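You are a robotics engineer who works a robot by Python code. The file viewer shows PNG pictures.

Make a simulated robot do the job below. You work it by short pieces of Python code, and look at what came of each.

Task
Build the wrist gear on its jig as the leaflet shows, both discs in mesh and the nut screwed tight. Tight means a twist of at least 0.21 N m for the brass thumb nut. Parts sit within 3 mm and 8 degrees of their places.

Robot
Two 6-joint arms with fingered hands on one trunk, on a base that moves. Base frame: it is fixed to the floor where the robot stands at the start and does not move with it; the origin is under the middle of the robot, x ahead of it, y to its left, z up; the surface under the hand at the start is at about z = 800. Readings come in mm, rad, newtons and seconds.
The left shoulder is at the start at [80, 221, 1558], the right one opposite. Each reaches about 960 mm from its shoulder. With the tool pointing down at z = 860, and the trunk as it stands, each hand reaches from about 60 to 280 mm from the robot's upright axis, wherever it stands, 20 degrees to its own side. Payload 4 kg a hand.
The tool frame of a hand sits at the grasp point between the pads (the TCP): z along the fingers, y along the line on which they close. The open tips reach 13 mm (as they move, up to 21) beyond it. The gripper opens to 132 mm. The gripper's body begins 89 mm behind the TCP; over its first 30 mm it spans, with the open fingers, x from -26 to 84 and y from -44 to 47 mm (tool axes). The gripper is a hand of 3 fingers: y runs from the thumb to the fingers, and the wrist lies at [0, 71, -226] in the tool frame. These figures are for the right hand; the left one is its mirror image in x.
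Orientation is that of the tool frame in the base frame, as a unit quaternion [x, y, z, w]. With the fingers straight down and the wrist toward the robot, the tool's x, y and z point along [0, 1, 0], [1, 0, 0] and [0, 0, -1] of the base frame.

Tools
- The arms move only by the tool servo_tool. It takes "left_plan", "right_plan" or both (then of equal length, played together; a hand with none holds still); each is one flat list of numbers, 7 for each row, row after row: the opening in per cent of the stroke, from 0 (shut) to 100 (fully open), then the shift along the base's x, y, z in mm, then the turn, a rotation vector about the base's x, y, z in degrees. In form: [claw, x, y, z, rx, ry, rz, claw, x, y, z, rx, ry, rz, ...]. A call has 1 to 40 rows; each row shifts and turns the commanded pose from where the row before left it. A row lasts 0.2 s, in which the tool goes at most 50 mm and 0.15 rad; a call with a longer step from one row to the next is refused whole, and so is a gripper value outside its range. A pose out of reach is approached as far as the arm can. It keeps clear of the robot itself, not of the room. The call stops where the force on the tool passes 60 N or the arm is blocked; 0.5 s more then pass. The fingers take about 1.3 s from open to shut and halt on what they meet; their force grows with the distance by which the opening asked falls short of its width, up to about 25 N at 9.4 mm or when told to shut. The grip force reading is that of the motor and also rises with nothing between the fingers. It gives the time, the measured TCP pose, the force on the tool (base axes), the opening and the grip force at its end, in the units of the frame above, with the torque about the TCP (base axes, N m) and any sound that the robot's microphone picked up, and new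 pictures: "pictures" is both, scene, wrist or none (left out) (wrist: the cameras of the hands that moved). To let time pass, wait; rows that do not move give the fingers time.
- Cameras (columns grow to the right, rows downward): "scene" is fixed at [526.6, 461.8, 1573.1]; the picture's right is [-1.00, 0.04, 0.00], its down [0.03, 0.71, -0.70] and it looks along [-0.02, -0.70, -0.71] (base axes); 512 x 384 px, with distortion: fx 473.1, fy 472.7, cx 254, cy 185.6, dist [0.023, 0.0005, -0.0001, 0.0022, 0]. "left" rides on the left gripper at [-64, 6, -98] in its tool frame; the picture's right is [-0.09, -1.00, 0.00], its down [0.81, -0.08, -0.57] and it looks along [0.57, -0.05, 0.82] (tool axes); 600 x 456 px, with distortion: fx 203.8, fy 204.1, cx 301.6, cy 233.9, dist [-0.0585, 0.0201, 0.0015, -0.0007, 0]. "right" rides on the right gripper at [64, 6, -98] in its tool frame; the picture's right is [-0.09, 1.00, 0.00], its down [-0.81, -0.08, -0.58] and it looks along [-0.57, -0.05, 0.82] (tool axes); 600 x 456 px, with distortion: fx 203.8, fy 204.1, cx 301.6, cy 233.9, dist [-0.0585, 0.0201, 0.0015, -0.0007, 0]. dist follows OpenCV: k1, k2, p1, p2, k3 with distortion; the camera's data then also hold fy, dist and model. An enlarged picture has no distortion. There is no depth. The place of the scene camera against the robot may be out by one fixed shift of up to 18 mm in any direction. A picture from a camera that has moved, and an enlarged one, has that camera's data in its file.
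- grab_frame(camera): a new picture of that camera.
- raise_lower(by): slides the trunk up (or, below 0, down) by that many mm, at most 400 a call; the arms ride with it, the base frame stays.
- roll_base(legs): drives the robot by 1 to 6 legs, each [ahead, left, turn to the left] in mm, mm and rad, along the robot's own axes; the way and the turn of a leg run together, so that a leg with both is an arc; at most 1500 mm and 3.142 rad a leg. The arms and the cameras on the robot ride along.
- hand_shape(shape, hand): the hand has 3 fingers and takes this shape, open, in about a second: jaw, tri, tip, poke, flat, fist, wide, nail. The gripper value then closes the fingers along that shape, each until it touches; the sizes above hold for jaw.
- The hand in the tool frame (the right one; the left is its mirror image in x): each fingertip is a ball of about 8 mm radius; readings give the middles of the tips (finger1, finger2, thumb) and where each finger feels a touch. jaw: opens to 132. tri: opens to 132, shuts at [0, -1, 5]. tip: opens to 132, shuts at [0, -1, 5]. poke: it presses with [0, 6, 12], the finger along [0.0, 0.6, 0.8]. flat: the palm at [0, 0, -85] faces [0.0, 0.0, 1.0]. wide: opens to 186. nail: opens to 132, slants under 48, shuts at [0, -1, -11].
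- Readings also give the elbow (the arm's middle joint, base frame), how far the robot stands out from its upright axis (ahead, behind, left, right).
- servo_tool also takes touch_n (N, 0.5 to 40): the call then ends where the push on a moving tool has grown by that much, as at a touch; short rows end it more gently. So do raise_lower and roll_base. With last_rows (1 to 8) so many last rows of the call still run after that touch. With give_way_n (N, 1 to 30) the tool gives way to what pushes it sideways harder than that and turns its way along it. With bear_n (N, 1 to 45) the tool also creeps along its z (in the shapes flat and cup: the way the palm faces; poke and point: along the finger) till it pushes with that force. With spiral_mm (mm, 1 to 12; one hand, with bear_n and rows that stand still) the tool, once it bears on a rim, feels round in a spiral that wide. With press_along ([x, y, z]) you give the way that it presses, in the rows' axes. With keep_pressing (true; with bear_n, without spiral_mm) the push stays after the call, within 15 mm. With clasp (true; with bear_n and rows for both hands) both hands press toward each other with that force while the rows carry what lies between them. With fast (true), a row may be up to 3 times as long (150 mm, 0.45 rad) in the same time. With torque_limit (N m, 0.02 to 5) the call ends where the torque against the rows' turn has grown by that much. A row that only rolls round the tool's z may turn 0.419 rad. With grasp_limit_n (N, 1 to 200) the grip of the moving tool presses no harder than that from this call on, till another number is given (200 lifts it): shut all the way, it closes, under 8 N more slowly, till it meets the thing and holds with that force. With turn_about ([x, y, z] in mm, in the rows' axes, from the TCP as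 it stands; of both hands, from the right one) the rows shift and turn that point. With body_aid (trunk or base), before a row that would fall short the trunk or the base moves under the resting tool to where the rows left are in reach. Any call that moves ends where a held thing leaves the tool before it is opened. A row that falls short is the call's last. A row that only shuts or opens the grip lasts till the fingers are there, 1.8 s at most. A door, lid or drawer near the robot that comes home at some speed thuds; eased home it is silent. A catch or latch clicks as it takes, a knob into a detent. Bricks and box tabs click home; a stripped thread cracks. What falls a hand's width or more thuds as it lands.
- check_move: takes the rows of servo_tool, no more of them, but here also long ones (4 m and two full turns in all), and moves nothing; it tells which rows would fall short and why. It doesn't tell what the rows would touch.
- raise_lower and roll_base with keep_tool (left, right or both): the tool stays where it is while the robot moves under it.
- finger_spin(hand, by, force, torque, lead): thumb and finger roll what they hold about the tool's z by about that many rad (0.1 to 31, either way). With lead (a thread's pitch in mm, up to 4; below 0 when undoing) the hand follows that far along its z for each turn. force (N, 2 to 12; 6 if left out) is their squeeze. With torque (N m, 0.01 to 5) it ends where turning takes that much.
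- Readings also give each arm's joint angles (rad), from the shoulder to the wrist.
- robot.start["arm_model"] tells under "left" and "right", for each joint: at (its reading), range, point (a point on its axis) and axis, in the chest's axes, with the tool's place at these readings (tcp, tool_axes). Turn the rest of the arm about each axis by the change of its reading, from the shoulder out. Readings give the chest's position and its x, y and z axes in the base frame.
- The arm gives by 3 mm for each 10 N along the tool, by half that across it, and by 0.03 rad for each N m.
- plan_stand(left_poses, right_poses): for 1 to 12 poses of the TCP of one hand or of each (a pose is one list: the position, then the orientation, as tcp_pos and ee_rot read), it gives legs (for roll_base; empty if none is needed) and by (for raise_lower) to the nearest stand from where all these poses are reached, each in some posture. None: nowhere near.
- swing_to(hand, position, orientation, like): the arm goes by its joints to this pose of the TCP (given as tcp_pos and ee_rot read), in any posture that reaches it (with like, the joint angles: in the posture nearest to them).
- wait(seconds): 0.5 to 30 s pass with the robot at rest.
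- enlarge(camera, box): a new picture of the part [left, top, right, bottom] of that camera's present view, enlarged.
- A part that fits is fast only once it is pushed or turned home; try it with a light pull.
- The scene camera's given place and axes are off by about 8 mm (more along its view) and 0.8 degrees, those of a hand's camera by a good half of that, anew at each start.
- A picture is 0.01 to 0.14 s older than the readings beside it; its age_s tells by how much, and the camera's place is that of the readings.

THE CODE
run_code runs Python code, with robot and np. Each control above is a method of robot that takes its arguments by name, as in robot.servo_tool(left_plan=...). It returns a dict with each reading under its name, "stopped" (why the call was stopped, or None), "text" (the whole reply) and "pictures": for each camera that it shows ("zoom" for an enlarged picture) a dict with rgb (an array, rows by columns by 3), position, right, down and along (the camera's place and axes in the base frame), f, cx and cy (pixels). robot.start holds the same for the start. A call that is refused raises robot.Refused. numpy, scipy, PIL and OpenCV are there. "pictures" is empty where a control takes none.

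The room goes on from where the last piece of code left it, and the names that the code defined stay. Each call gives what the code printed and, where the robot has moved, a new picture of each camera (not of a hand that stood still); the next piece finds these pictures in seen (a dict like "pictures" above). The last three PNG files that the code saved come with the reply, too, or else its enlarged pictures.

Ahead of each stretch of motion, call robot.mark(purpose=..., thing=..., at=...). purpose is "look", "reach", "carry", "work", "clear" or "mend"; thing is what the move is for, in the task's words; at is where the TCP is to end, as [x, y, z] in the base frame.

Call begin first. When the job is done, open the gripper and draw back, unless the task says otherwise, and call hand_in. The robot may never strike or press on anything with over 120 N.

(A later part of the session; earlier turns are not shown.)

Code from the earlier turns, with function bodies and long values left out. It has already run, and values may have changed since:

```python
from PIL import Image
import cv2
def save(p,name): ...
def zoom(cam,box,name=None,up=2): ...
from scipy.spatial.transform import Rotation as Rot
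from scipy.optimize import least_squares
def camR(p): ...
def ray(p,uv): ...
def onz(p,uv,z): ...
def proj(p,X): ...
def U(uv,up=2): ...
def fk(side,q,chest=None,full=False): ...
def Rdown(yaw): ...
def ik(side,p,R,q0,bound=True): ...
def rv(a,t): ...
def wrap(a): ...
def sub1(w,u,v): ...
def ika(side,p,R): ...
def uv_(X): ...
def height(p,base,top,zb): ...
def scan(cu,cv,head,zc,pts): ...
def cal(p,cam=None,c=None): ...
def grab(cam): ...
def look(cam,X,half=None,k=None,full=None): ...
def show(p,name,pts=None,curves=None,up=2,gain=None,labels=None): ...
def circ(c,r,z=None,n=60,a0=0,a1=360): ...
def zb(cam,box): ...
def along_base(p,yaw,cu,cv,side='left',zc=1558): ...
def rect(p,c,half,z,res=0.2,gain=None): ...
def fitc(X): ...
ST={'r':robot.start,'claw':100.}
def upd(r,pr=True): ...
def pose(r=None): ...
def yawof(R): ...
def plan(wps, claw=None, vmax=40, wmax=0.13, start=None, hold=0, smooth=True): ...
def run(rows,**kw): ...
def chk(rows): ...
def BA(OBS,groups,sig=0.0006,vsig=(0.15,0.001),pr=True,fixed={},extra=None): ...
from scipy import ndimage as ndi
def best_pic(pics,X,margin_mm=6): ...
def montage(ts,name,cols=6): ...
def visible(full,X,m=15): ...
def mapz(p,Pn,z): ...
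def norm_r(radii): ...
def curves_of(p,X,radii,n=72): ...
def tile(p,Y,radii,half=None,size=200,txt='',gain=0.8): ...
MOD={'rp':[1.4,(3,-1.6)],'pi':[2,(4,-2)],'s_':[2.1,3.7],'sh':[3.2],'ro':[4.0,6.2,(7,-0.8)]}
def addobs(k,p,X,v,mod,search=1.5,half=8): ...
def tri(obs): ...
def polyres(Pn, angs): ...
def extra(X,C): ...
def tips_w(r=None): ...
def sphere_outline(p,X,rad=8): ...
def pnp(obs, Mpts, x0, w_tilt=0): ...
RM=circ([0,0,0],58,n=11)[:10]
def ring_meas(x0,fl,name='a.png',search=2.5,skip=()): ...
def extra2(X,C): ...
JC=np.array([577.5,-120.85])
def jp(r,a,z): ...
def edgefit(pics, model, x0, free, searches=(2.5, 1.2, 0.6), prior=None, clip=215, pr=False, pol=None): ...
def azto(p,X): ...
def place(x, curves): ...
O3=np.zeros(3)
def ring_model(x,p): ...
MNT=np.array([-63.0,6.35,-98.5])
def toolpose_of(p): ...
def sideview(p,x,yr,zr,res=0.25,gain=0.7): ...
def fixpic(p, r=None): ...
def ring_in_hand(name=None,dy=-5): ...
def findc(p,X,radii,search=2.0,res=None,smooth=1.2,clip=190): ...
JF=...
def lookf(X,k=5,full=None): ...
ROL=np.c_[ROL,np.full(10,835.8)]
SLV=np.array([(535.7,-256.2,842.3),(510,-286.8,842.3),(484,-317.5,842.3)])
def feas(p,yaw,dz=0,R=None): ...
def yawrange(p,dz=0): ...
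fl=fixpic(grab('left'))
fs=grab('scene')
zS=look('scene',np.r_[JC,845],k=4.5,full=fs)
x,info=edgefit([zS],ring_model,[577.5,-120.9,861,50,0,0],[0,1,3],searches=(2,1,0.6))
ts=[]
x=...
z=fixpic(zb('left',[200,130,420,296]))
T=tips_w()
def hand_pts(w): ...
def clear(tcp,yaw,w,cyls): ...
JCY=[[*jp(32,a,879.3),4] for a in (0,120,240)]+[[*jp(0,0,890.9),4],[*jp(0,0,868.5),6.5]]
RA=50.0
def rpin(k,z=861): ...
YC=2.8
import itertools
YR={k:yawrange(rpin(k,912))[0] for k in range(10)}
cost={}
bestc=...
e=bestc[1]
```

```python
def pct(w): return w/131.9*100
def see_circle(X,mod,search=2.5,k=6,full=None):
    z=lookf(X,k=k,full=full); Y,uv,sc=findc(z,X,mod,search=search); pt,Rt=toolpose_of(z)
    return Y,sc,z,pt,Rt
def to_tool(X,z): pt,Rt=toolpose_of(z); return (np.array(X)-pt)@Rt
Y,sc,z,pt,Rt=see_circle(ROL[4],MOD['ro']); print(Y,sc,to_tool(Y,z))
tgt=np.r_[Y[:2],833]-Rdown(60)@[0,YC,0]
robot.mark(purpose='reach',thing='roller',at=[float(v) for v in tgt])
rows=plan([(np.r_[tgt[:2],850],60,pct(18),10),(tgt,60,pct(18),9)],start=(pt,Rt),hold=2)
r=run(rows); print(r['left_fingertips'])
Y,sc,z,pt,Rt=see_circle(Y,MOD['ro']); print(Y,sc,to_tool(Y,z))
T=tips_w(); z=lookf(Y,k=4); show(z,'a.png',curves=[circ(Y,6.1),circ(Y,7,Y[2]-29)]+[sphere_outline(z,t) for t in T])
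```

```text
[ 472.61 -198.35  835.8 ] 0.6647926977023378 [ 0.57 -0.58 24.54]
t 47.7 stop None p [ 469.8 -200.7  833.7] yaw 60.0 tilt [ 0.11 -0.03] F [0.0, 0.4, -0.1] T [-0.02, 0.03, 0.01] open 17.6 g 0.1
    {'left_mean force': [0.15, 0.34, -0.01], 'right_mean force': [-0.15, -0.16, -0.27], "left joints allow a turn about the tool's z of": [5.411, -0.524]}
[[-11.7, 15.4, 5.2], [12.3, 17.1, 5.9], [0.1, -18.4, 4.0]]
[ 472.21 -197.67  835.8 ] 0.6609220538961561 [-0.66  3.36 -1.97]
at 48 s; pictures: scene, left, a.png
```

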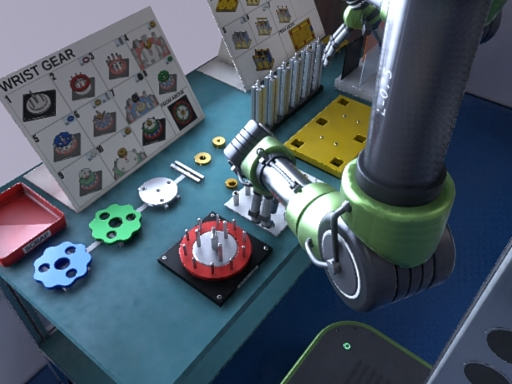

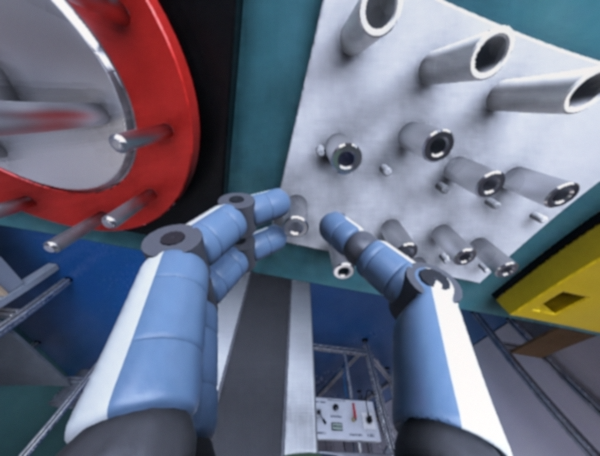

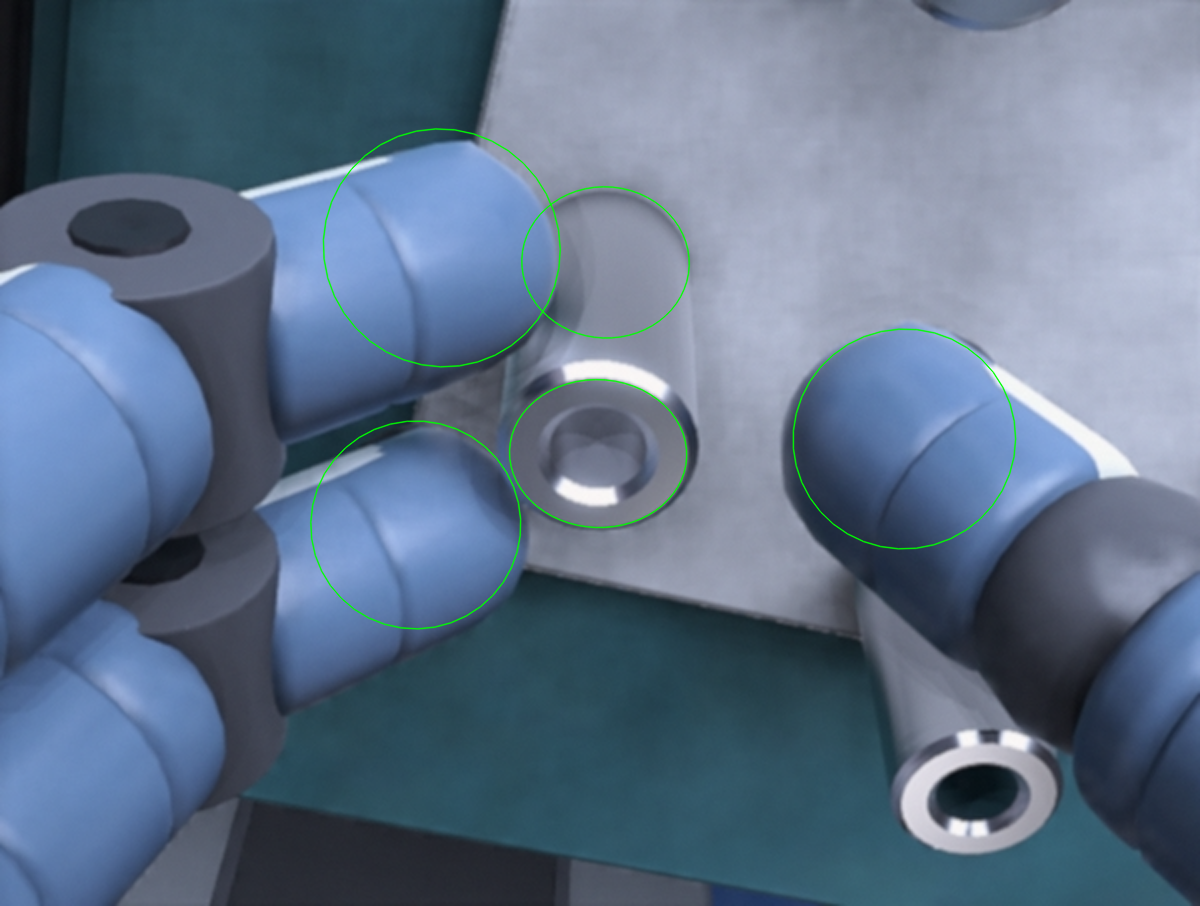

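```python
def cyl_model(r,h,faces,ch=0.9,side_from=1.5):
    def model(x,p):
        R=Rot.from_rotvec([x[4],x[5],0],degrees=True).as_matrix(); Cl=(cal(p)['position']-x[:3])@R
        az=np.degrees(np.arctan2(Cl[1],Cl[0])); D=np.hypot(Cl[0],Cl[1]); b=np.degrees(np.arccos(min(r/D,1)))
        cs=[circ(O3,f,0,n=40) for f in faces]
        cs.append(circ(O3,r,-(h-ch),n=40,a0=az-b+5,a1=az+b-5))
        for s in (-1,1):
            a=np.radians(az+s*b); zz=np.linspace(-side_from,-(h-ch),25); cs.append(np.c_[np.full(25,r*np.cos(a)),np.full(25,r*np.sin(a)),zz])
        return [c@R.T+x[:3] for c in cs]
    return model
roller_model=cyl_model(7,30,[6.1,4.2])
def held_cyl(model,h,t0,name=None,mod=None,k=5):
    fl=fixpic(grab('left')); pt,Rt=toolpose_of(fl); X0=pt+Rt@np.array(t0,float)
    z=lookf(X0-[0,0,h/2],k=k,full=fl); pt,Rt=toolpose_of(z); X0=pt+Rt@np.array(t0,float)
    Y,uv,sc=findc(z,X0,mod or MOD['ro'],search=2.5)
    x,info=edgefit([z],model,[*Y,0,0,0],[0,1,2,4,5],searches=(1.2,0.8,0.5,0.3),prior=lambda x:[(x[2]-Y[2])/0.3,x[4]/3,x[5]/3],clip=255)
    ax=Rot.from_rotvec([x[4],x[5],0],degrees=True).apply([0,0,1]); B=x[:3]-h*ax
    print('held: top',to_tool(x[:3],z),'bottom',to_tool(B,z),'tilt',x[4:],info,round(sc,2))
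    if name: show(z,name,curves=model(x,z),up=2)
    return x,B,z
r=run([[0,0,0,0,0,0,0]],grasp_limit_n=5); print(r['left_fingertips'])
x,B,z=held_cyl(roller_model,30,[-0.3,3,-2],'a.png')
```

```text
t 49.0 stop None p [ 469.7 -200.5  833.5] yaw 60.0 tilt [ 0.11 -0.03] F [-0.7, -0.2, 0.3] T [-0.03, 0.03, -0.02] open 3.8 g 4.9
    {'left_mean force': [0.16, -0.09, 0.05], 'left_touch': [[-5.5, 5.4, 4.8], [6.2, 7.4, 4.8], [1.7, -2.8, 3.1]], 'right_mean force': [0.01, 0.05, -0.28], "left joints allow a turn about the tool's z of": [5.411, -0.524]}
[[-12.6, 9.9, 5.4], [11.9, 10.3, 6.0], [0.5, -9.5, 4.5]]
held: top [ 1.33  2.76 -2.03] bottom [ 0.01  2.79 27.94] tilt [-1.22 -2.35] (0.36, 0.09) 0.6
at 49 s; pictures: scene, left, a.png
```

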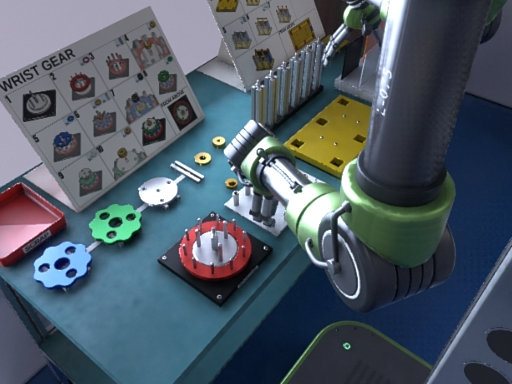

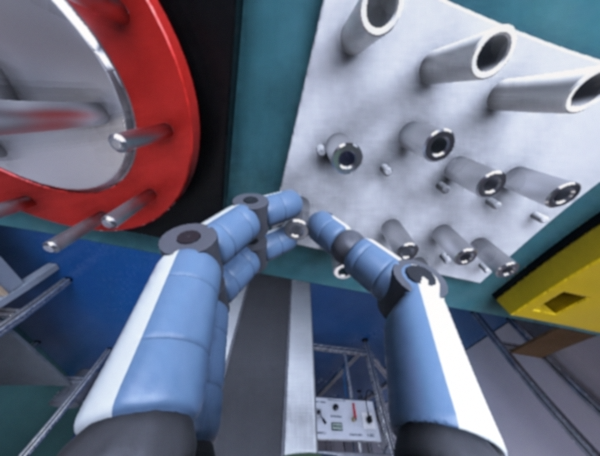

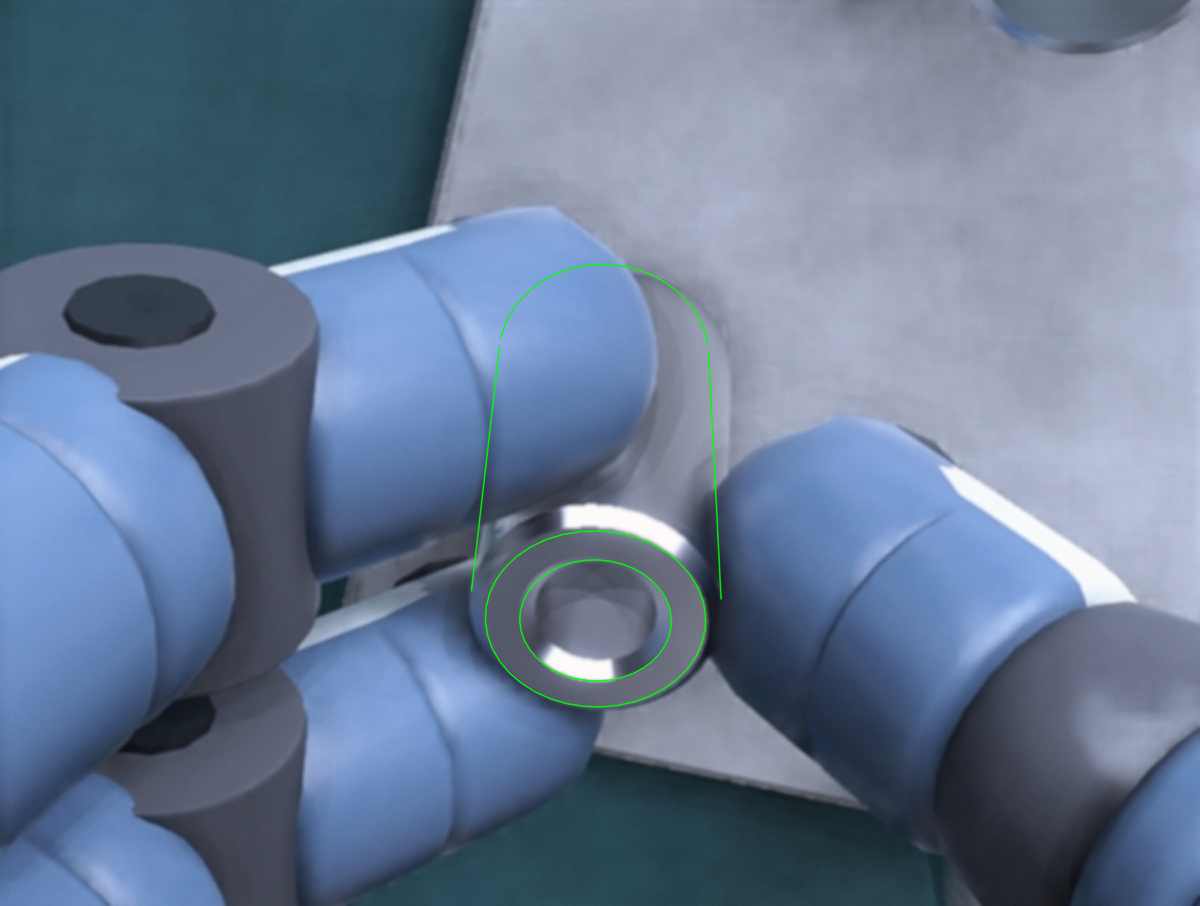

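```python
PLACED=set(); TAKEN=set([4]); STAKEN=set(); EXTRA=[]
def world_cyls():
    c=list(JCY)+[[*rpin(k),7 if k in PLACED else 3] for k in range(10)]+[[*ROL[j],7] for j in range(10) if j not in TAKEN]+[[*SLV[j],6] for j in range(3) if j not in STAKEN]
    return c+EXTRA
def path_clear(rows,start=None,held=None,cyls=None):
    p,R=start or pose(); cy=np.array(cyls or world_cyls()); out=[]; w0=ST['r']['left_opening']
    for row in rows:
        w1=max(row[0]*1.319,4)
        for s in range(1,5):
            p=p+np.array(row[1:4])/4; R=Rot.from_rotvec(np.array(row[4:7])/4,degrees=True).as_matrix()@R
            w=w0 if held is not None else w0+(w1-w0)*s/4
            c=clear(p,yawof(R),w,cy)
            if held is not None:
                b=p+R@np.array(held[:3]); dr=np.linalg.norm(cy[:,:2]-b[:2],axis=1)-cy[:,3]-held[3]; dz=b[2]-cy[:,2]
                c=min(c,np.where(dz>0,np.hypot(np.maximum(dr,0),dz),dr).min())
            out.append(c)
        if held is None: w0=w1
    return np.array(out).reshape(-1,4).min(1).round(0)
PYAW={6:62,5:51,4:39,3:56,2:81,1:101,9:68,0:64,8:24,7:49}
def carry_rows(tgt,yaw,zup,zsafe,v=30,first=12):
    p,R=pose(); d=np.r_[tgt[:2]-p[:2],0]; L=np.linalg.norm(d); u=d/L; y0=yawof(R)
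    return plan([(p+[0,0,first],None,None,12),(np.r_[(p+u*3)[:2],zup],None,None,22),(np.r_[(p+u*min(35,L*0.4))[:2],zsafe],y0+(yaw-y0)*min(35/L,0.4),None,v),(np.r_[(tgt-u*8)[:2],zsafe],yaw,None,v),(tgt,yaw,None,9)],hold=2)
k=6; tgt=rpin(k,895)-Rdown(PYAW[k])@[0.3,2.5,0]
rows=carry_rows(tgt,PYAW[k],868,900); print(len(rows),path_clear(rows,held=(0,2.8,28,7)))
robot.mark(purpose='carry',thing='roller',at=[float(v) for v in rpin(k,859)])
r=run(rows); print(r['left_fingertips'])
```

```text
10 [15. 18. 28. 32. 19. 14.  8.  6.  6.  6.]
t 51.2 stop None p [ 572.6 -179.8  895.4] yaw 61.9 tilt [-0.5  -0.11] F [0.3, 0.1, 0.1] T [-0.02, -0.02, 0.02] open 3.2 g 5.0
    {'left_mean force': [0.03, 0.31, -0.54], 'left_touch': [[-6.3, 5.5, 4.6], [5.4, 6.7, 5.4], [0.9, -3.6, 4.5]], 'right_mean force': [0.15, 0.05, -0.14], "left joints allow a turn about the tool's z of": [1.222, -0.873]}
[[-12.0, 9.5, 4.6], [11.9, 10.3, 6.0], [0.5, -9.5, 4.5]]
at 51 s; pictures: scene, left
```

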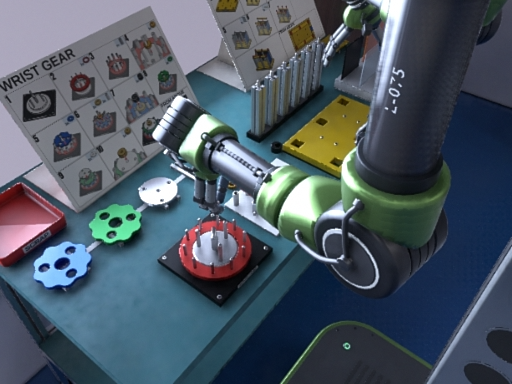

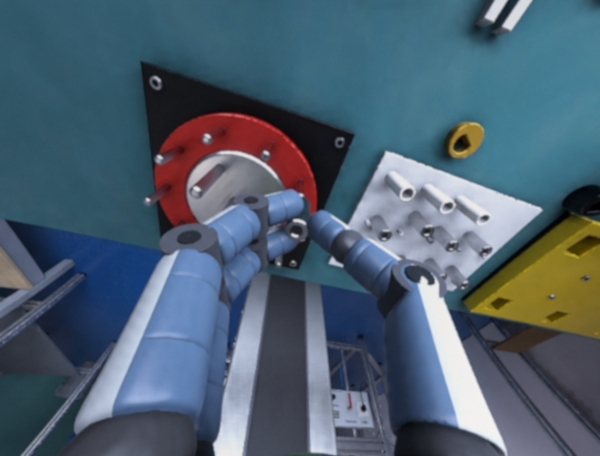

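```python
def blue_mask(p,d=4):
    im=ndi.gaussian_filter(p['rgb'].astype(np.float32),(1.5,1.5,0)); R_,G_,B_=im[...,0],im[...,1],im[...,2]
    m=(B_>1.33*R_)&(B_>1.12*G_)&(G_>1.08*R_)&(B_>45)
    m=ndi.binary_opening(m,iterations=3)
    return ndi.binary_dilation(m,iterations=d)
def hand_mask(p,w=None,grow=2.5,extra=None):
    pt,Rt=toolpose_of(p); H=hand_pts(ST['r']['left_opening'] if w is None else w)
    if extra is not None: H=np.vstack([H,extra])
    m=np.zeros(p['rgb'].shape[:2],np.uint8); pc=cal(p)
    for h in H:
        X=pt+Rt@h[:3]
        if (X-pc['position'])@pc['along']<h[3]+grow+8: continue
        q=proj(pc,sphere_outline(p,X,h[3]+grow))
        if np.abs(q).max()<2e4: cv2.fillConvexPoly(m,np.round(q).astype(np.int32),1)
    return m>0
def edgefit(pics,model,x0,free,searches=(2.5,1.2,0.6),prior=None,clip=215,masks=None,gth=0.25,pol=None):
    x=np.array(x0,float); free=list(free); pcs=[cal(p) for p in pics]
    ims=[ndi.gaussian_filter(np.sqrt(np.minimum(p['rgb'],clip).astype(np.float32)+4),(1,1,0)) for p in pics]
    for s in searches:
        tg=[]
        for pi,(p,pc,im) in enumerate(zip(pics,pcs,ims)):
            H,W=im.shape[:2]; A=[];Nn=[];Wt=[]
            for ci,c in enumerate(model(x,p)):
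                q=proj(pc,c); t=np.gradient(q,axis=0); t/=np.linalg.norm(t,axis=1)[:,None]+1e-9; n=np.c_[t[:,1],-t[:,0]]
                dep=(c-pc['position'])@pc['along']; sc=pc['f']/max(dep.mean(),10); L=max(s*sc,2.5); d=np.linspace(-L-1,L+1,int(2*(L+1)/0.5)+1)
                prof=0
                for o in (-2,0,2):
                    S_=q[:,None,:]+n[:,None,:]*d[None,:,None]+o*t[:,None,:]
                    prof=prof+np.stack([ndi.map_coordinates(im[...,k],[S_[...,1],S_[...,0]],order=1,mode='nearest') for k in range(3)],-1)/3
                gv=np.gradient(prof,d,axis=1); g=np.linalg.norm(gv,axis=2)
                if pol is not None and pol[ci] is not None: g=np.maximum(gv@np.array(pol[ci],float),0)
                if masks is not None:
                    S_=q[:,None,:]+n[:,None,:]*d[None,:,None]
                    g=g*(1-ndi.map_coordinates(masks[pi].astype(np.float32),[S_[...,1],S_[...,0]],order=0,mode='nearest'))
                gw=g*np.exp(-0.5*(d/L)**2); j=np.clip(gw.argmax(1),1,len(d)-2); ar=np.arange(len(q))
                a,b,cc=g[ar,j-1],g[ar,j],g[ar,j+1]; off=np.clip(0.5*(a-cc)/np.minimum(a-2*b+cc,-1e-9),-1,1)
                dd=d[j]+off*(d[1]-d[0]); ok=(q.min(1)>L+2)&(q[:,0]<W-L-2)&(q[:,1]<H-L-2)&(b>=a)&(b>=cc)&(a>0)&(cc>0)&(dep>10)
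                if masks is not None: ok&=ndi.map_coordinates(masks[pi].astype(np.float32),[q[:,1],q[:,0]],order=0,mode='nearest')<0.5
                A.append(q+n*dd[:,None]);Nn.append(n/sc);Wt.append(ok*np.minimum(b/gth,1)**2)
            tg.append((np.vstack(A),np.vstack(Nn),np.concatenate(Wt)))
        def raw(y):
            xx=x.copy();xx[free]=y
            return np.concatenate([((proj(pc,np.vstack(model(xx,p)))-a)*n).sum(1) for p,pc,(a,n,w) in zip(pics,pcs,tg)]),xx
        w=np.concatenate([t[2] for t in tg])
        for it in range(4):
            e,_=raw(x[free]); ww=w/(1+(e/(s*(0.6 if it==0 else 0.25)))**2)
            def f(y):
                e,xx=raw(y); e=e*np.sqrt(ww)/0.3
                return e if prior is None else np.r_[e,prior(xx)]
            x[free]=least_squares(f,x[free],max_nfev=5,diff_step=None).x
    e,_=raw(x[free]); q=(np.abs(e)<0.25)&(w>0.3)
    return x,(int(q.sum()),int((w>0.3).sum()),round(float(np.sqrt((e[q]**2).mean())),3) if q.any() else None)
def held_cyl(model,h,t0,name=None,mod=None,k=5,fl=None):
    fl=fl or fixpic(grab('left')); pt,Rt=toolpose_of(fl); X0=pt+Rt@np.array(t0,float)
    z=lookf(X0-[0,0,h/2],k=k,full=fl); pt,Rt=toolpose_of(z); X0=pt+Rt@np.array(t0,float)
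    Y,uv,sc=findc(z,X0,mod or MOD['ro'],search=2.5); m=blue_mask(z)
    best=None
    for t in (-3,0,3):
        tv=Rt@[t,0,0]
        x,info=edgefit([z],model,[*Y,0,tv[0],tv[1]],[0,1,2,4,5],searches=(1.0,0.6,0.4,0.3),prior=lambda x:[(x[2]-Y[2])/0.2,x[4]/4,x[5]/4],clip=255,masks=[m],gth=0.1)
        if best is None or info[0]>best[1][0]: best=(x,info)
    x,info=best
    ax=Rot.from_rotvec([x[4],x[5],0],degrees=True).apply([0,0,1]); B=x[:3]-h*ax
    print('held: top',to_tool(x[:3],z),'bottom',to_tool(B,z),'tilt',x[4:],info,round(sc,2))
    return x,B,z
def ringjig_model(x,p):
    cs=[circ(O3,69,-30.8,n=150)]
    for k,c in enumerate(RM):
        if k in PLACED: cs+=[circ(c,6.1,0.2,n=24),circ(c,4.2,0.2,n=16)]
        else: cs+=[circ(c,3,-2.2,n=20)]
    out=place(x,cs); o=x[:3]-np.r_[JC,861]
    for k in ('s_top','s_left','s_bot','s_right'): out+=[circ(JF[k]+o,2.1,n=16)]
    for k in ('pinA','pinB','pinC'): out+=[circ(JF[k]+o-[0,0,2.8],4,n=24)]
    return out
def locate_ring(fl=None,held=None):
    fl=fl or fixpic(grab('left')); pc=cal(fl)
    q=proj(pc,np.vstack([circ(np.r_[JC,831],72),circ(np.r_[JC,861],64)])); q=np.clip(q,[0,0],[599,455]); lo=q.min(0)-8; hi=q.max(0)+8
    hi[1]=min(hi[1],300)
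    z=fixpic(zb('left',[int(max(lo[0],0)),int(max(lo[1],0)),int(min(hi[0],600)),int(min(hi[1],456))]))
    m=hand_mask(z,extra=held)
    x,info=edgefit([z],ringjig_model,[*JC,861,RA,0,0],[0,1,2,3],searches=(2.5,1.2,0.6,0.4),masks=[m],prior=lambda x:[(x[2]-861)/0.7,(x[3]-RA)/2])
    print('ring',x[:4],info); return x,z
HR=np.array([[1,2.8,z,7.5] for z in (0,8,16,24)])
fl=fixpic(grab('left'))
x,B,z=held_cyl(roller_model,30,[1,2.8,-2],fl=fl); xr,zr_=locate_ring(fl,HR)
Pk=place(xr,[RM])[0][6]; print('pin',Pk,'bottom',B,'d',Pk-B)
a=show(z,None,curves=roller_model(x,z)+[circ(Pk,3,Pk[2]-30)],up=1); b=show(zr_,None,curves=ringjig_model(xr,zr_),up=1)
Image.fromarray(np.hstack([a,b])).save('a.png')
zs=look('scene',Pk,k=9); show(zs,'b.png',curves=[circ(B,7),circ(Pk,1.5)])
```

```text
held: top [ 1.33  2.64 -2.  ] bottom [ 0.04  3.   27.97] tilt [-0.66 -2.02] (34, 34, 0.065) 0.59
ring [ 577.65 -121.51  860.75   50.21] (121, 136, 0.11)
pin [ 573.81 -179.39  860.75] bottom [ 574.25 -177.24  868.03] d [-0.44 -2.14 -7.28]
at 51 s; pictures: a.png, b.png
```

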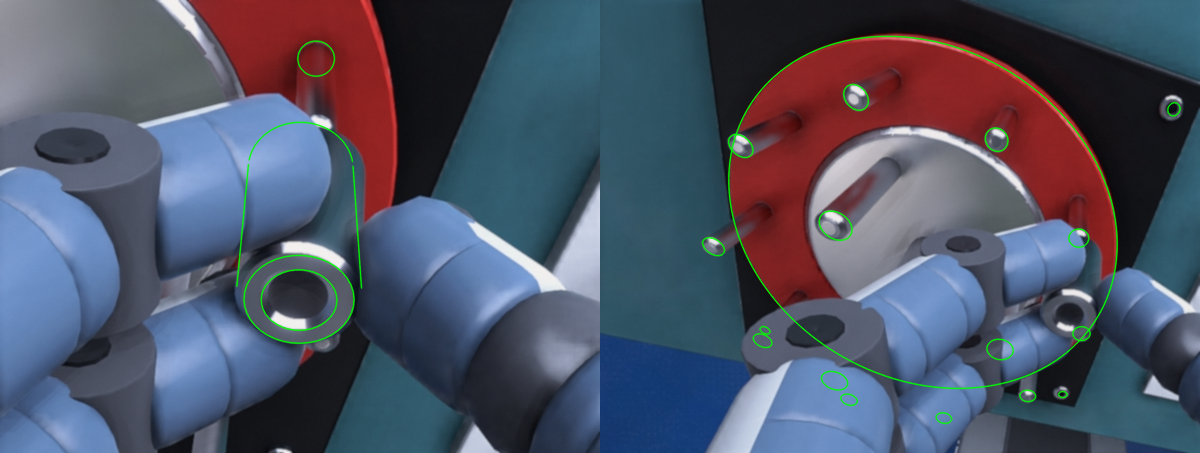

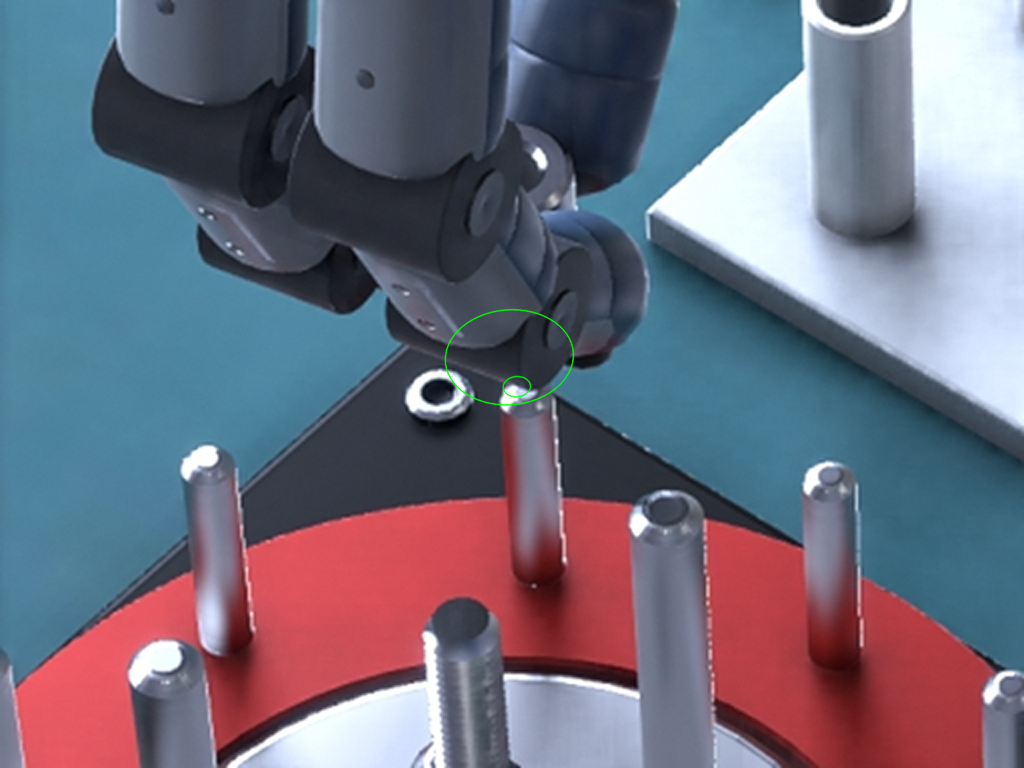

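```python
z8=lookf(B+[0,0,10],k=9,full=fl); m=blue_mask(z8)
a=show(z8,None,curves=roller_model(x,z8),up=1,gain=0.6); b=show(z8,None,up=1,gain=0.6); b[m&~ndi.binary_erosion(m)]=[255,255,0]
Image.fromarray(np.hstack([a,b])).resize((1800,680),Image.LANCZOS).save('a.png')
```

```text
at 51 s; pictures: a.png
```

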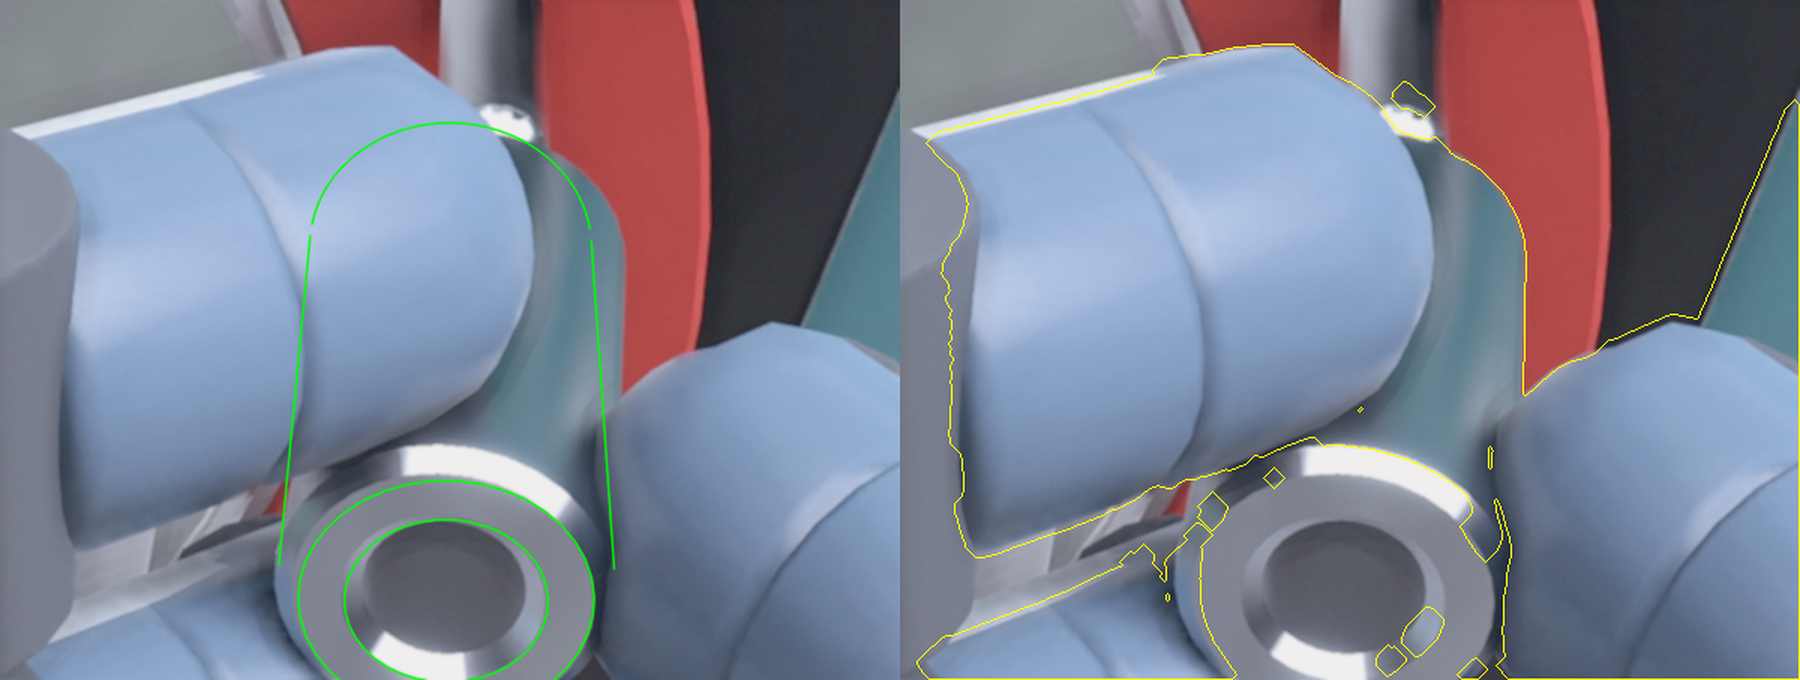

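```python
def held_cyl(r_,h,t0,mod,ch=0.9,k=7,fl=None,rng=4.0,t_search=2.5):
    fl=fl or fixpic(grab('left')); pt,Rt=toolpose_of(fl); X0=pt+Rt@np.array(t0,float)
    z=lookf(X0-[0,0,h/2.5],k=k,full=fl); pt,Rt=toolpose_of(z); X0=pt+Rt@np.array(t0,float)
    Y,uv,sc=findc(z,X0,mod,search=t_search,clip=255); pc=cal(z)
    w=ST['r']['left_opening']; H=hand_pts(w); m=np.zeros(z['rgb'].shape[:2],np.uint8)
    for hh in H[[0,1,2,3,36,37,38]]: cv2.fillConvexPoly(m,np.round(proj(pc,sphere_outline(z,pt+Rt@hh[:3],hh[3]+1.3))).astype(np.int32),1)
    g=np.sqrt(z['rgb'].astype(np.float32)+4); gx=ndi.gaussian_filter(g,(2,2,0),order=(0,1,0)); gy=ndi.gaussian_filter(g,(2,2,0),order=(1,0,0))
    J=[(gx*gx).sum(2),(gy*gy).sum(2),(gx*gy).sum(2)]
    Cl=pc['position']-Y; az=np.degrees(np.arctan2(Cl[1],Cl[0])); b=np.degrees(np.arccos(r_/np.hypot(*Cl[:2])))
    base=[circ(O3,r_,-(h-ch),n=60,a0=az-b+3,a1=az+b-3)]
    for s in (-1,1):
        a=np.radians(az+s*b); base.append(np.c_[np.full(24,r_*np.cos(a)),np.full(24,r_*np.sin(a)),np.linspace(-8,-(h-ch),24)])
    def curves(d):
        Rm=Rot.from_rotvec([d[1]/h,-d[0]/h,0]).as_matrix(); return [c@Rm.T+Y for c in base]
    def score(d):
        qs=[proj(pc,c) for c in curves(d)]; q=np.vstack(qs); t=np.vstack([np.gradient(a,axis=0) for a in qs]); t/=np.linalg.norm(t,axis=1)[:,None]
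        co=[q[:,1],q[:,0]]; a,bb,c=[ndi.map_coordinates(j,co,order=1) for j in J]; vis=1-ndi.map_coordinates(m,co,order=0)
        rad=np.maximum(a*t[:,1]**2+bb*t[:,0]**2-2*c*t[:,0]*t[:,1],0); tan=np.maximum(a+bb-rad,0)
        return (vis*np.tanh(rad**0.25/0.6)*rad/(rad+25*tan+1e-6)).sum()/(vis.sum()+25)-0.002*(d[0]**2+d[1]**2)
    gr=np.arange(-rng,rng+.01,0.25); D=np.stack(np.meshgrid(gr,gr),-1).reshape(-1,2); S_=np.array([score(d) for d in D]); d=D[S_.argmax()]
    gr=np.arange(-.25,.26,0.0625); D=d+np.stack(np.meshgrid(gr,gr),-1).reshape(-1,2); S2=np.array([score(d) for d in D]); d=D[S2.argmax()]
    B=Y+np.r_[d,-np.sqrt(h*h-d@d)]
    print('held: top',to_tool(Y,z),'bottom',to_tool(B,z),'scores %.2f %.2f'%(sc,S2.max()))
    return Y,B,z,curves(d)+[circ(Y,f if np.isscalar(f) else f[0]) for f in mod[1:3]]
Y,B,z,cv=held_cyl(7,30,[1.3,2.7,-2],MOD['ro'],fl=fl); print(Pk-B)
show(z,'a.png',curves=cv,gain=0.7)
```

```text
held: top [ 1.16  2.82 -2.  ] bottom [ 0.49  1.18 27.95] scores 0.61 0.45
[ 0.81 -0.76 -7.32]
at 51 s; pictures: a.png
```

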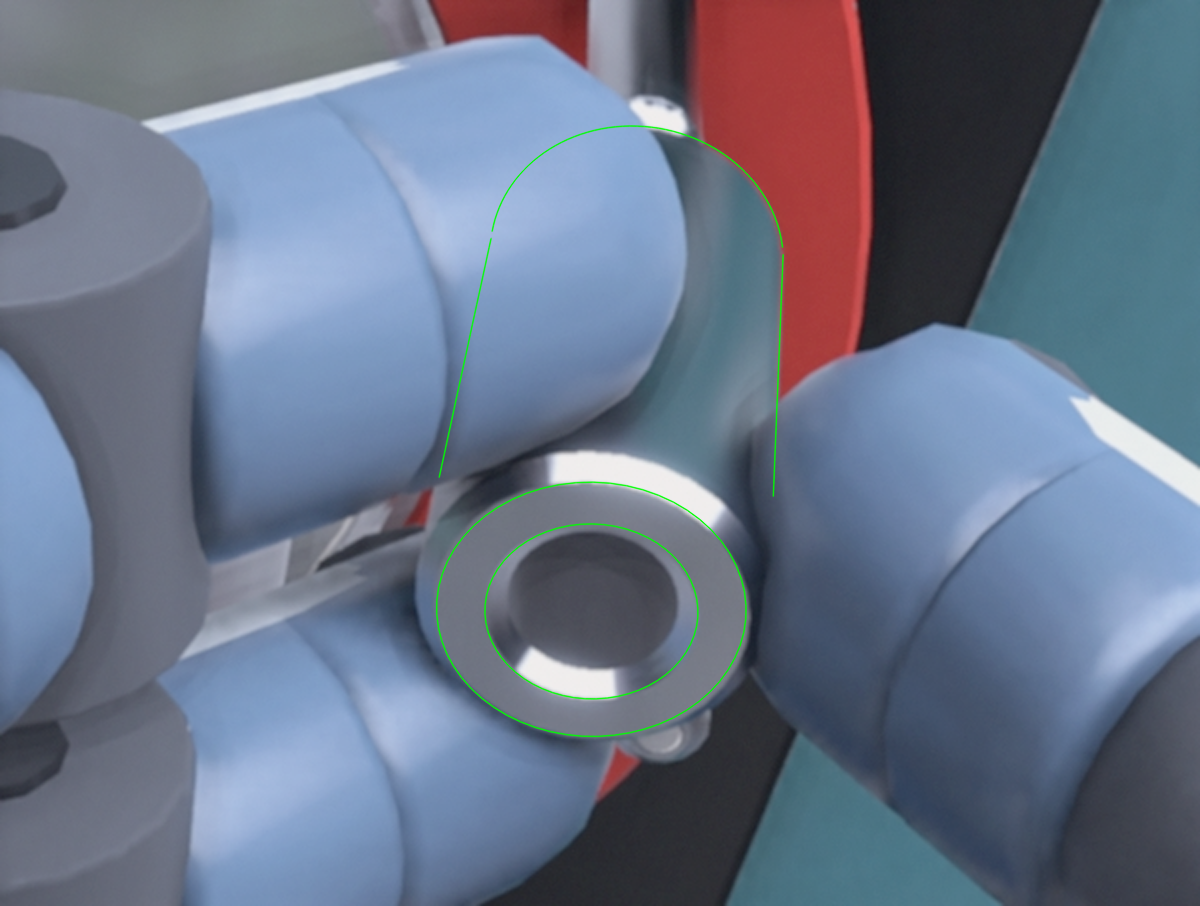

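```python
def insert_rows(Y,B,z,Pk,depth,claw=0,gap=0.3):
    pt,Rt=toolpose_of(z); ax=(Y-B)/np.linalg.norm(Y-B); w=np.cross(ax,[0,0,1.]); Rc=Rot.from_rotvec(w).as_matrix()
    R1=Rc@Rt; off=Rc@(pt-B); h0=B[2]-Pk[2]
    def at(h): return np.r_[Pk[:2],Pk[2]+h]+off
    a=plan([(at(max(h0-3.5,2.5)),R1,claw,2.0)],start=(pt,Rt),smooth=False,wmax=0.04)
    rest=max(h0-3.5,2.5)+depth-gap; steps=[2,2.5,2.5]; rest-=7
    n=int(np.ceil((rest-3)/5)); steps+=[(rest-3)/n]*n+[2,1]
    return np.vstack([a,[[claw,0,0,-s,0,0,0] for s in steps],[[claw,0,0,0,0,0,0]]])
rows=insert_rows(Y,B,z,Pk,30); print(rows)
r=run(rows,touch_n=3)
fl=fixpic(grab('left')); Y2,B2,z2,cv=held_cyl(7,30,[1.2,2.8,-2],MOD['ro'],fl=fl); xr,zr_=locate_ring(fl,HR); print(Y2-place(xr,[RM])[0][6])
show(z2,'a.png',curves=cv,gain=0.7,up=1)
```

```text
[[ 0.    0.13 -0.81 -1.21  1.15 -0.28  0.  ]
 [ 0.    0.13 -0.81 -1.21  1.15 -0.28 -0.  ]
 [ 0.    0.13 -0.81 -1.21  1.15 -0.28  0.  ]
 [ 0.    0.    0.   -2.    0.    0.    0.  ]
 [ 0.    0.    0.   -2.5   0.    0.    0.  ]
 [ 0.    0.    0.   -2.5   0.    0.    0.  ]
 [ 0.    0.    0.   -4.7   0.    0.    0.  ]
 [ 0.    0.    0.   -4.7   0.    0.    0.  ]
 [ 0.    0.    0.   -4.7   0.    0.    0.  ]
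 [ 0.    0.    0.   -4.7   0.    0.    0.  ]
 [ 0.    0.    0.   -4.7   0.    0.    0.  ]
 [ 0.    0.    0.   -2.    0.    0.    0.  ]
 [ 0.    0.    0.   -1.    0.    0.    0.  ]
 [ 0.    0.    0.    0.    0.    0.    0.  ]]
t 54.3 stop None p [ 574.1 -183.6  856.8] yaw 62.0 tilt [0.61 3.39] F [-1.5, 0.2, -0.1] T [-0.04, 0.02, -0.01] open 3.7 g 5.2
    {'left_touch': [[-5.8, 5.8, 5.9], [6.5, 7.3, 5.2], [1.6, -3.0, 4.0]], "left joints allow a turn about the tool's z of": [1.571, -0.873]}
held: top [ 1.29  2.92 -1.99] bottom [ 1.14  1.27 27.96] scores 0.66 0.35
ring [ 577.55 -121.37  860.27   49.99] (77, 98, 0.112)
[ 0.63 -0.92 -1.21]
at 54 s; pictures: scene, left, a.png
```

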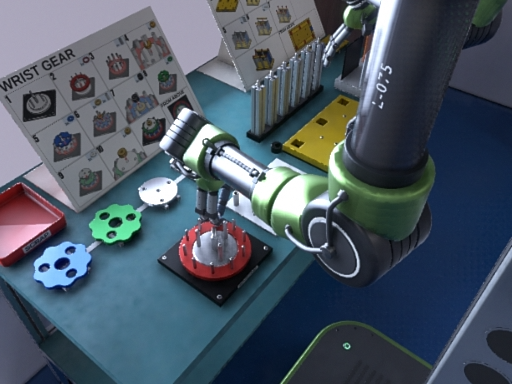

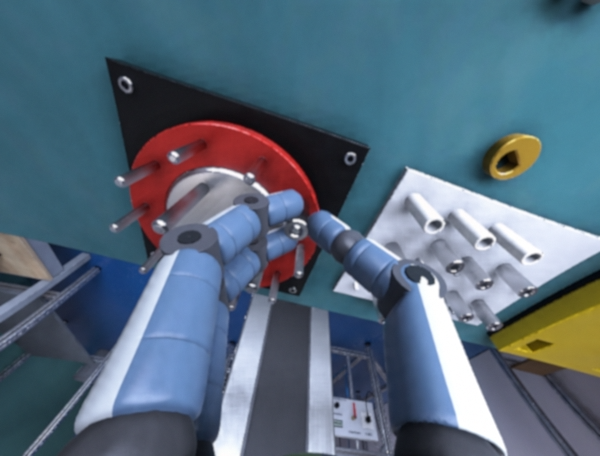

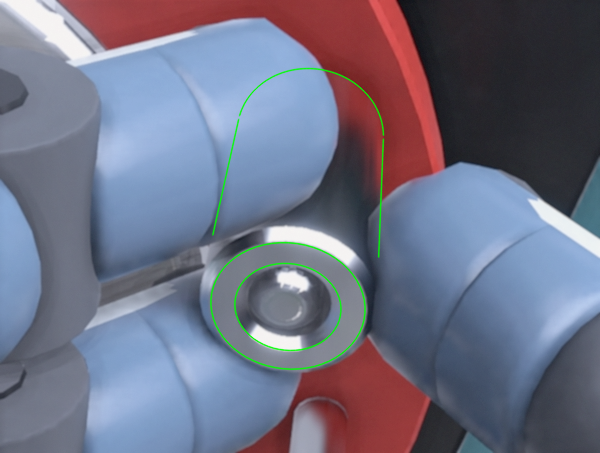

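```python
Pk=place(xr,[RM])[0][6]; Cc=cal(z2)['position']; dv=Y2-Cc; t=((Pk-Cc)[:2]@dv[:2])/(dv[:2]@dv[:2]); Yt=Cc+t*dv; print(Yt-Pk,to_tool(Yt,z2))
def face_model(x,p): return place(x,[circ(O3,x[6],n=72),circ(O3,x[7],n=50)])
xx,info=edgefit([z2],face_model,[*Yt,0,0,0,6.1,4.2],[0,1,6,7],searches=(0.4,0.3,0.2),clip=255); print(xx,info)
# same on free-standing rollers, seen from here and from the first hover
for i in (0,1,6):
    zz=lookf(ROL[i],k=7,full=fl); Yi,uv,sc=findc(zz,ROL[i],MOD['ro']); xi,info=edgefit([zz],face_model,[*Yi,0,0,0,6.1,4.2],[0,1,6,7],searches=(0.4,0.3,0.2),clip=255); print(i,xi,info,Yi-ROL[i])
```

```text
[-0.24 -0.42 -2.62] [ 2.27  2.87 -0.56]
[ 573.2  -179.63  857.65    0.      0.      0.      6.35    4.27] (87, 87, 0.031)
0 [ 495.73 -237.37  835.8     0.      0.      0.      6.01    4.31] (15, 16, 0.053) [ 0.18 -2.09  0.  ]
1 [ 484.65 -272.73  835.8     0.      0.      0.      6.15    4.19] (102, 102, 0.026) [0.42 1.46 0.  ]
6 [ 429.12 -251.87  835.8     0.      0.      0.      6.      4.1 ] (4, 5, 0.006) [ 0.83 -0.08  0.  ]
at 54 s; pictures: 309_zoom.png, 310_zoom.png, 311_zoom.png
```

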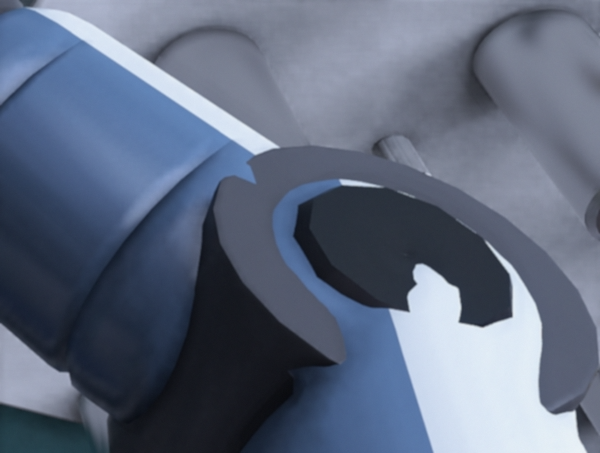

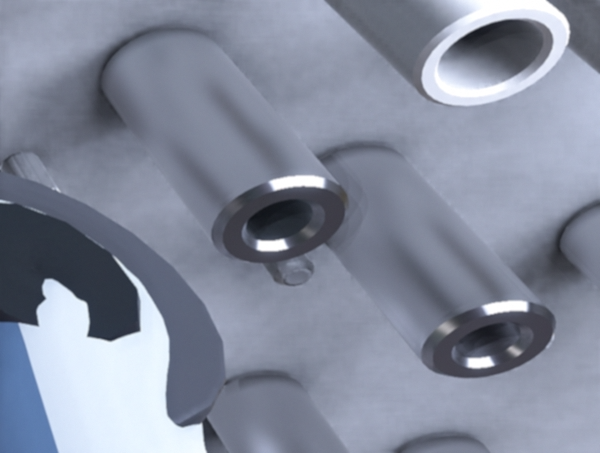

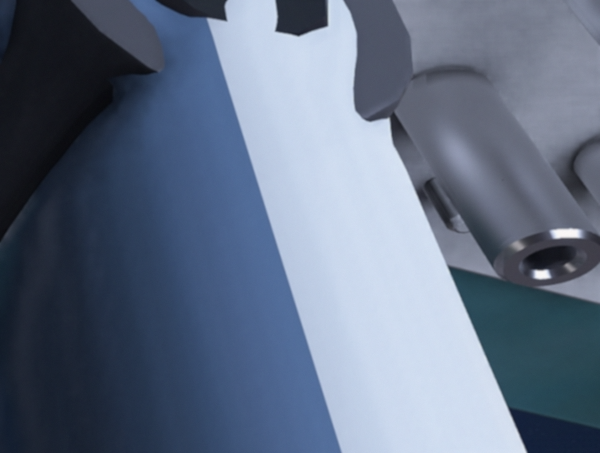

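```python
print(z2['position'],zr_['position'],fl['position'],zz['position'])
print(z2['along']*100,zr_['along']*100)
g=[grab('left') for i in range(3)]; print([x['position'] for x in g]); p,R=pose(); print(p+R@MNT)
zc=lookf(Pk,k=3.0,full=fl); m=hand_mask(zc,extra=HR)
xr2,info=edgefit([zc],ringjig_model,xr,[0,1,2,3],searches=(1.2,0.6,0.4),masks=[m]); print(xr2,info)
show(zr_,'a.png',curves=ringjig_model(xr,zr_),gain=0.7)
```

```text
[ 631.43 -213.04  954.41] [ 631.43 -213.04  954.41] [ 631.43 -213.04  954.41] [ 631.43 -213.04  954.41]
[-52.16  27.04 -80.92] [-52.16  27.04 -80.92]
[array([ 631.2, -212.7,  954.5]), array([ 631.2, -212.7,  954.5]), array([ 631.2, -212.7,  954.5])]
[ 631.66 -213.39  954.33]
[ 577.38 -121.4   860.16   50.34    0.      0.  ] (46, 55, 0.105)
at 54 s; pictures: a.png
```

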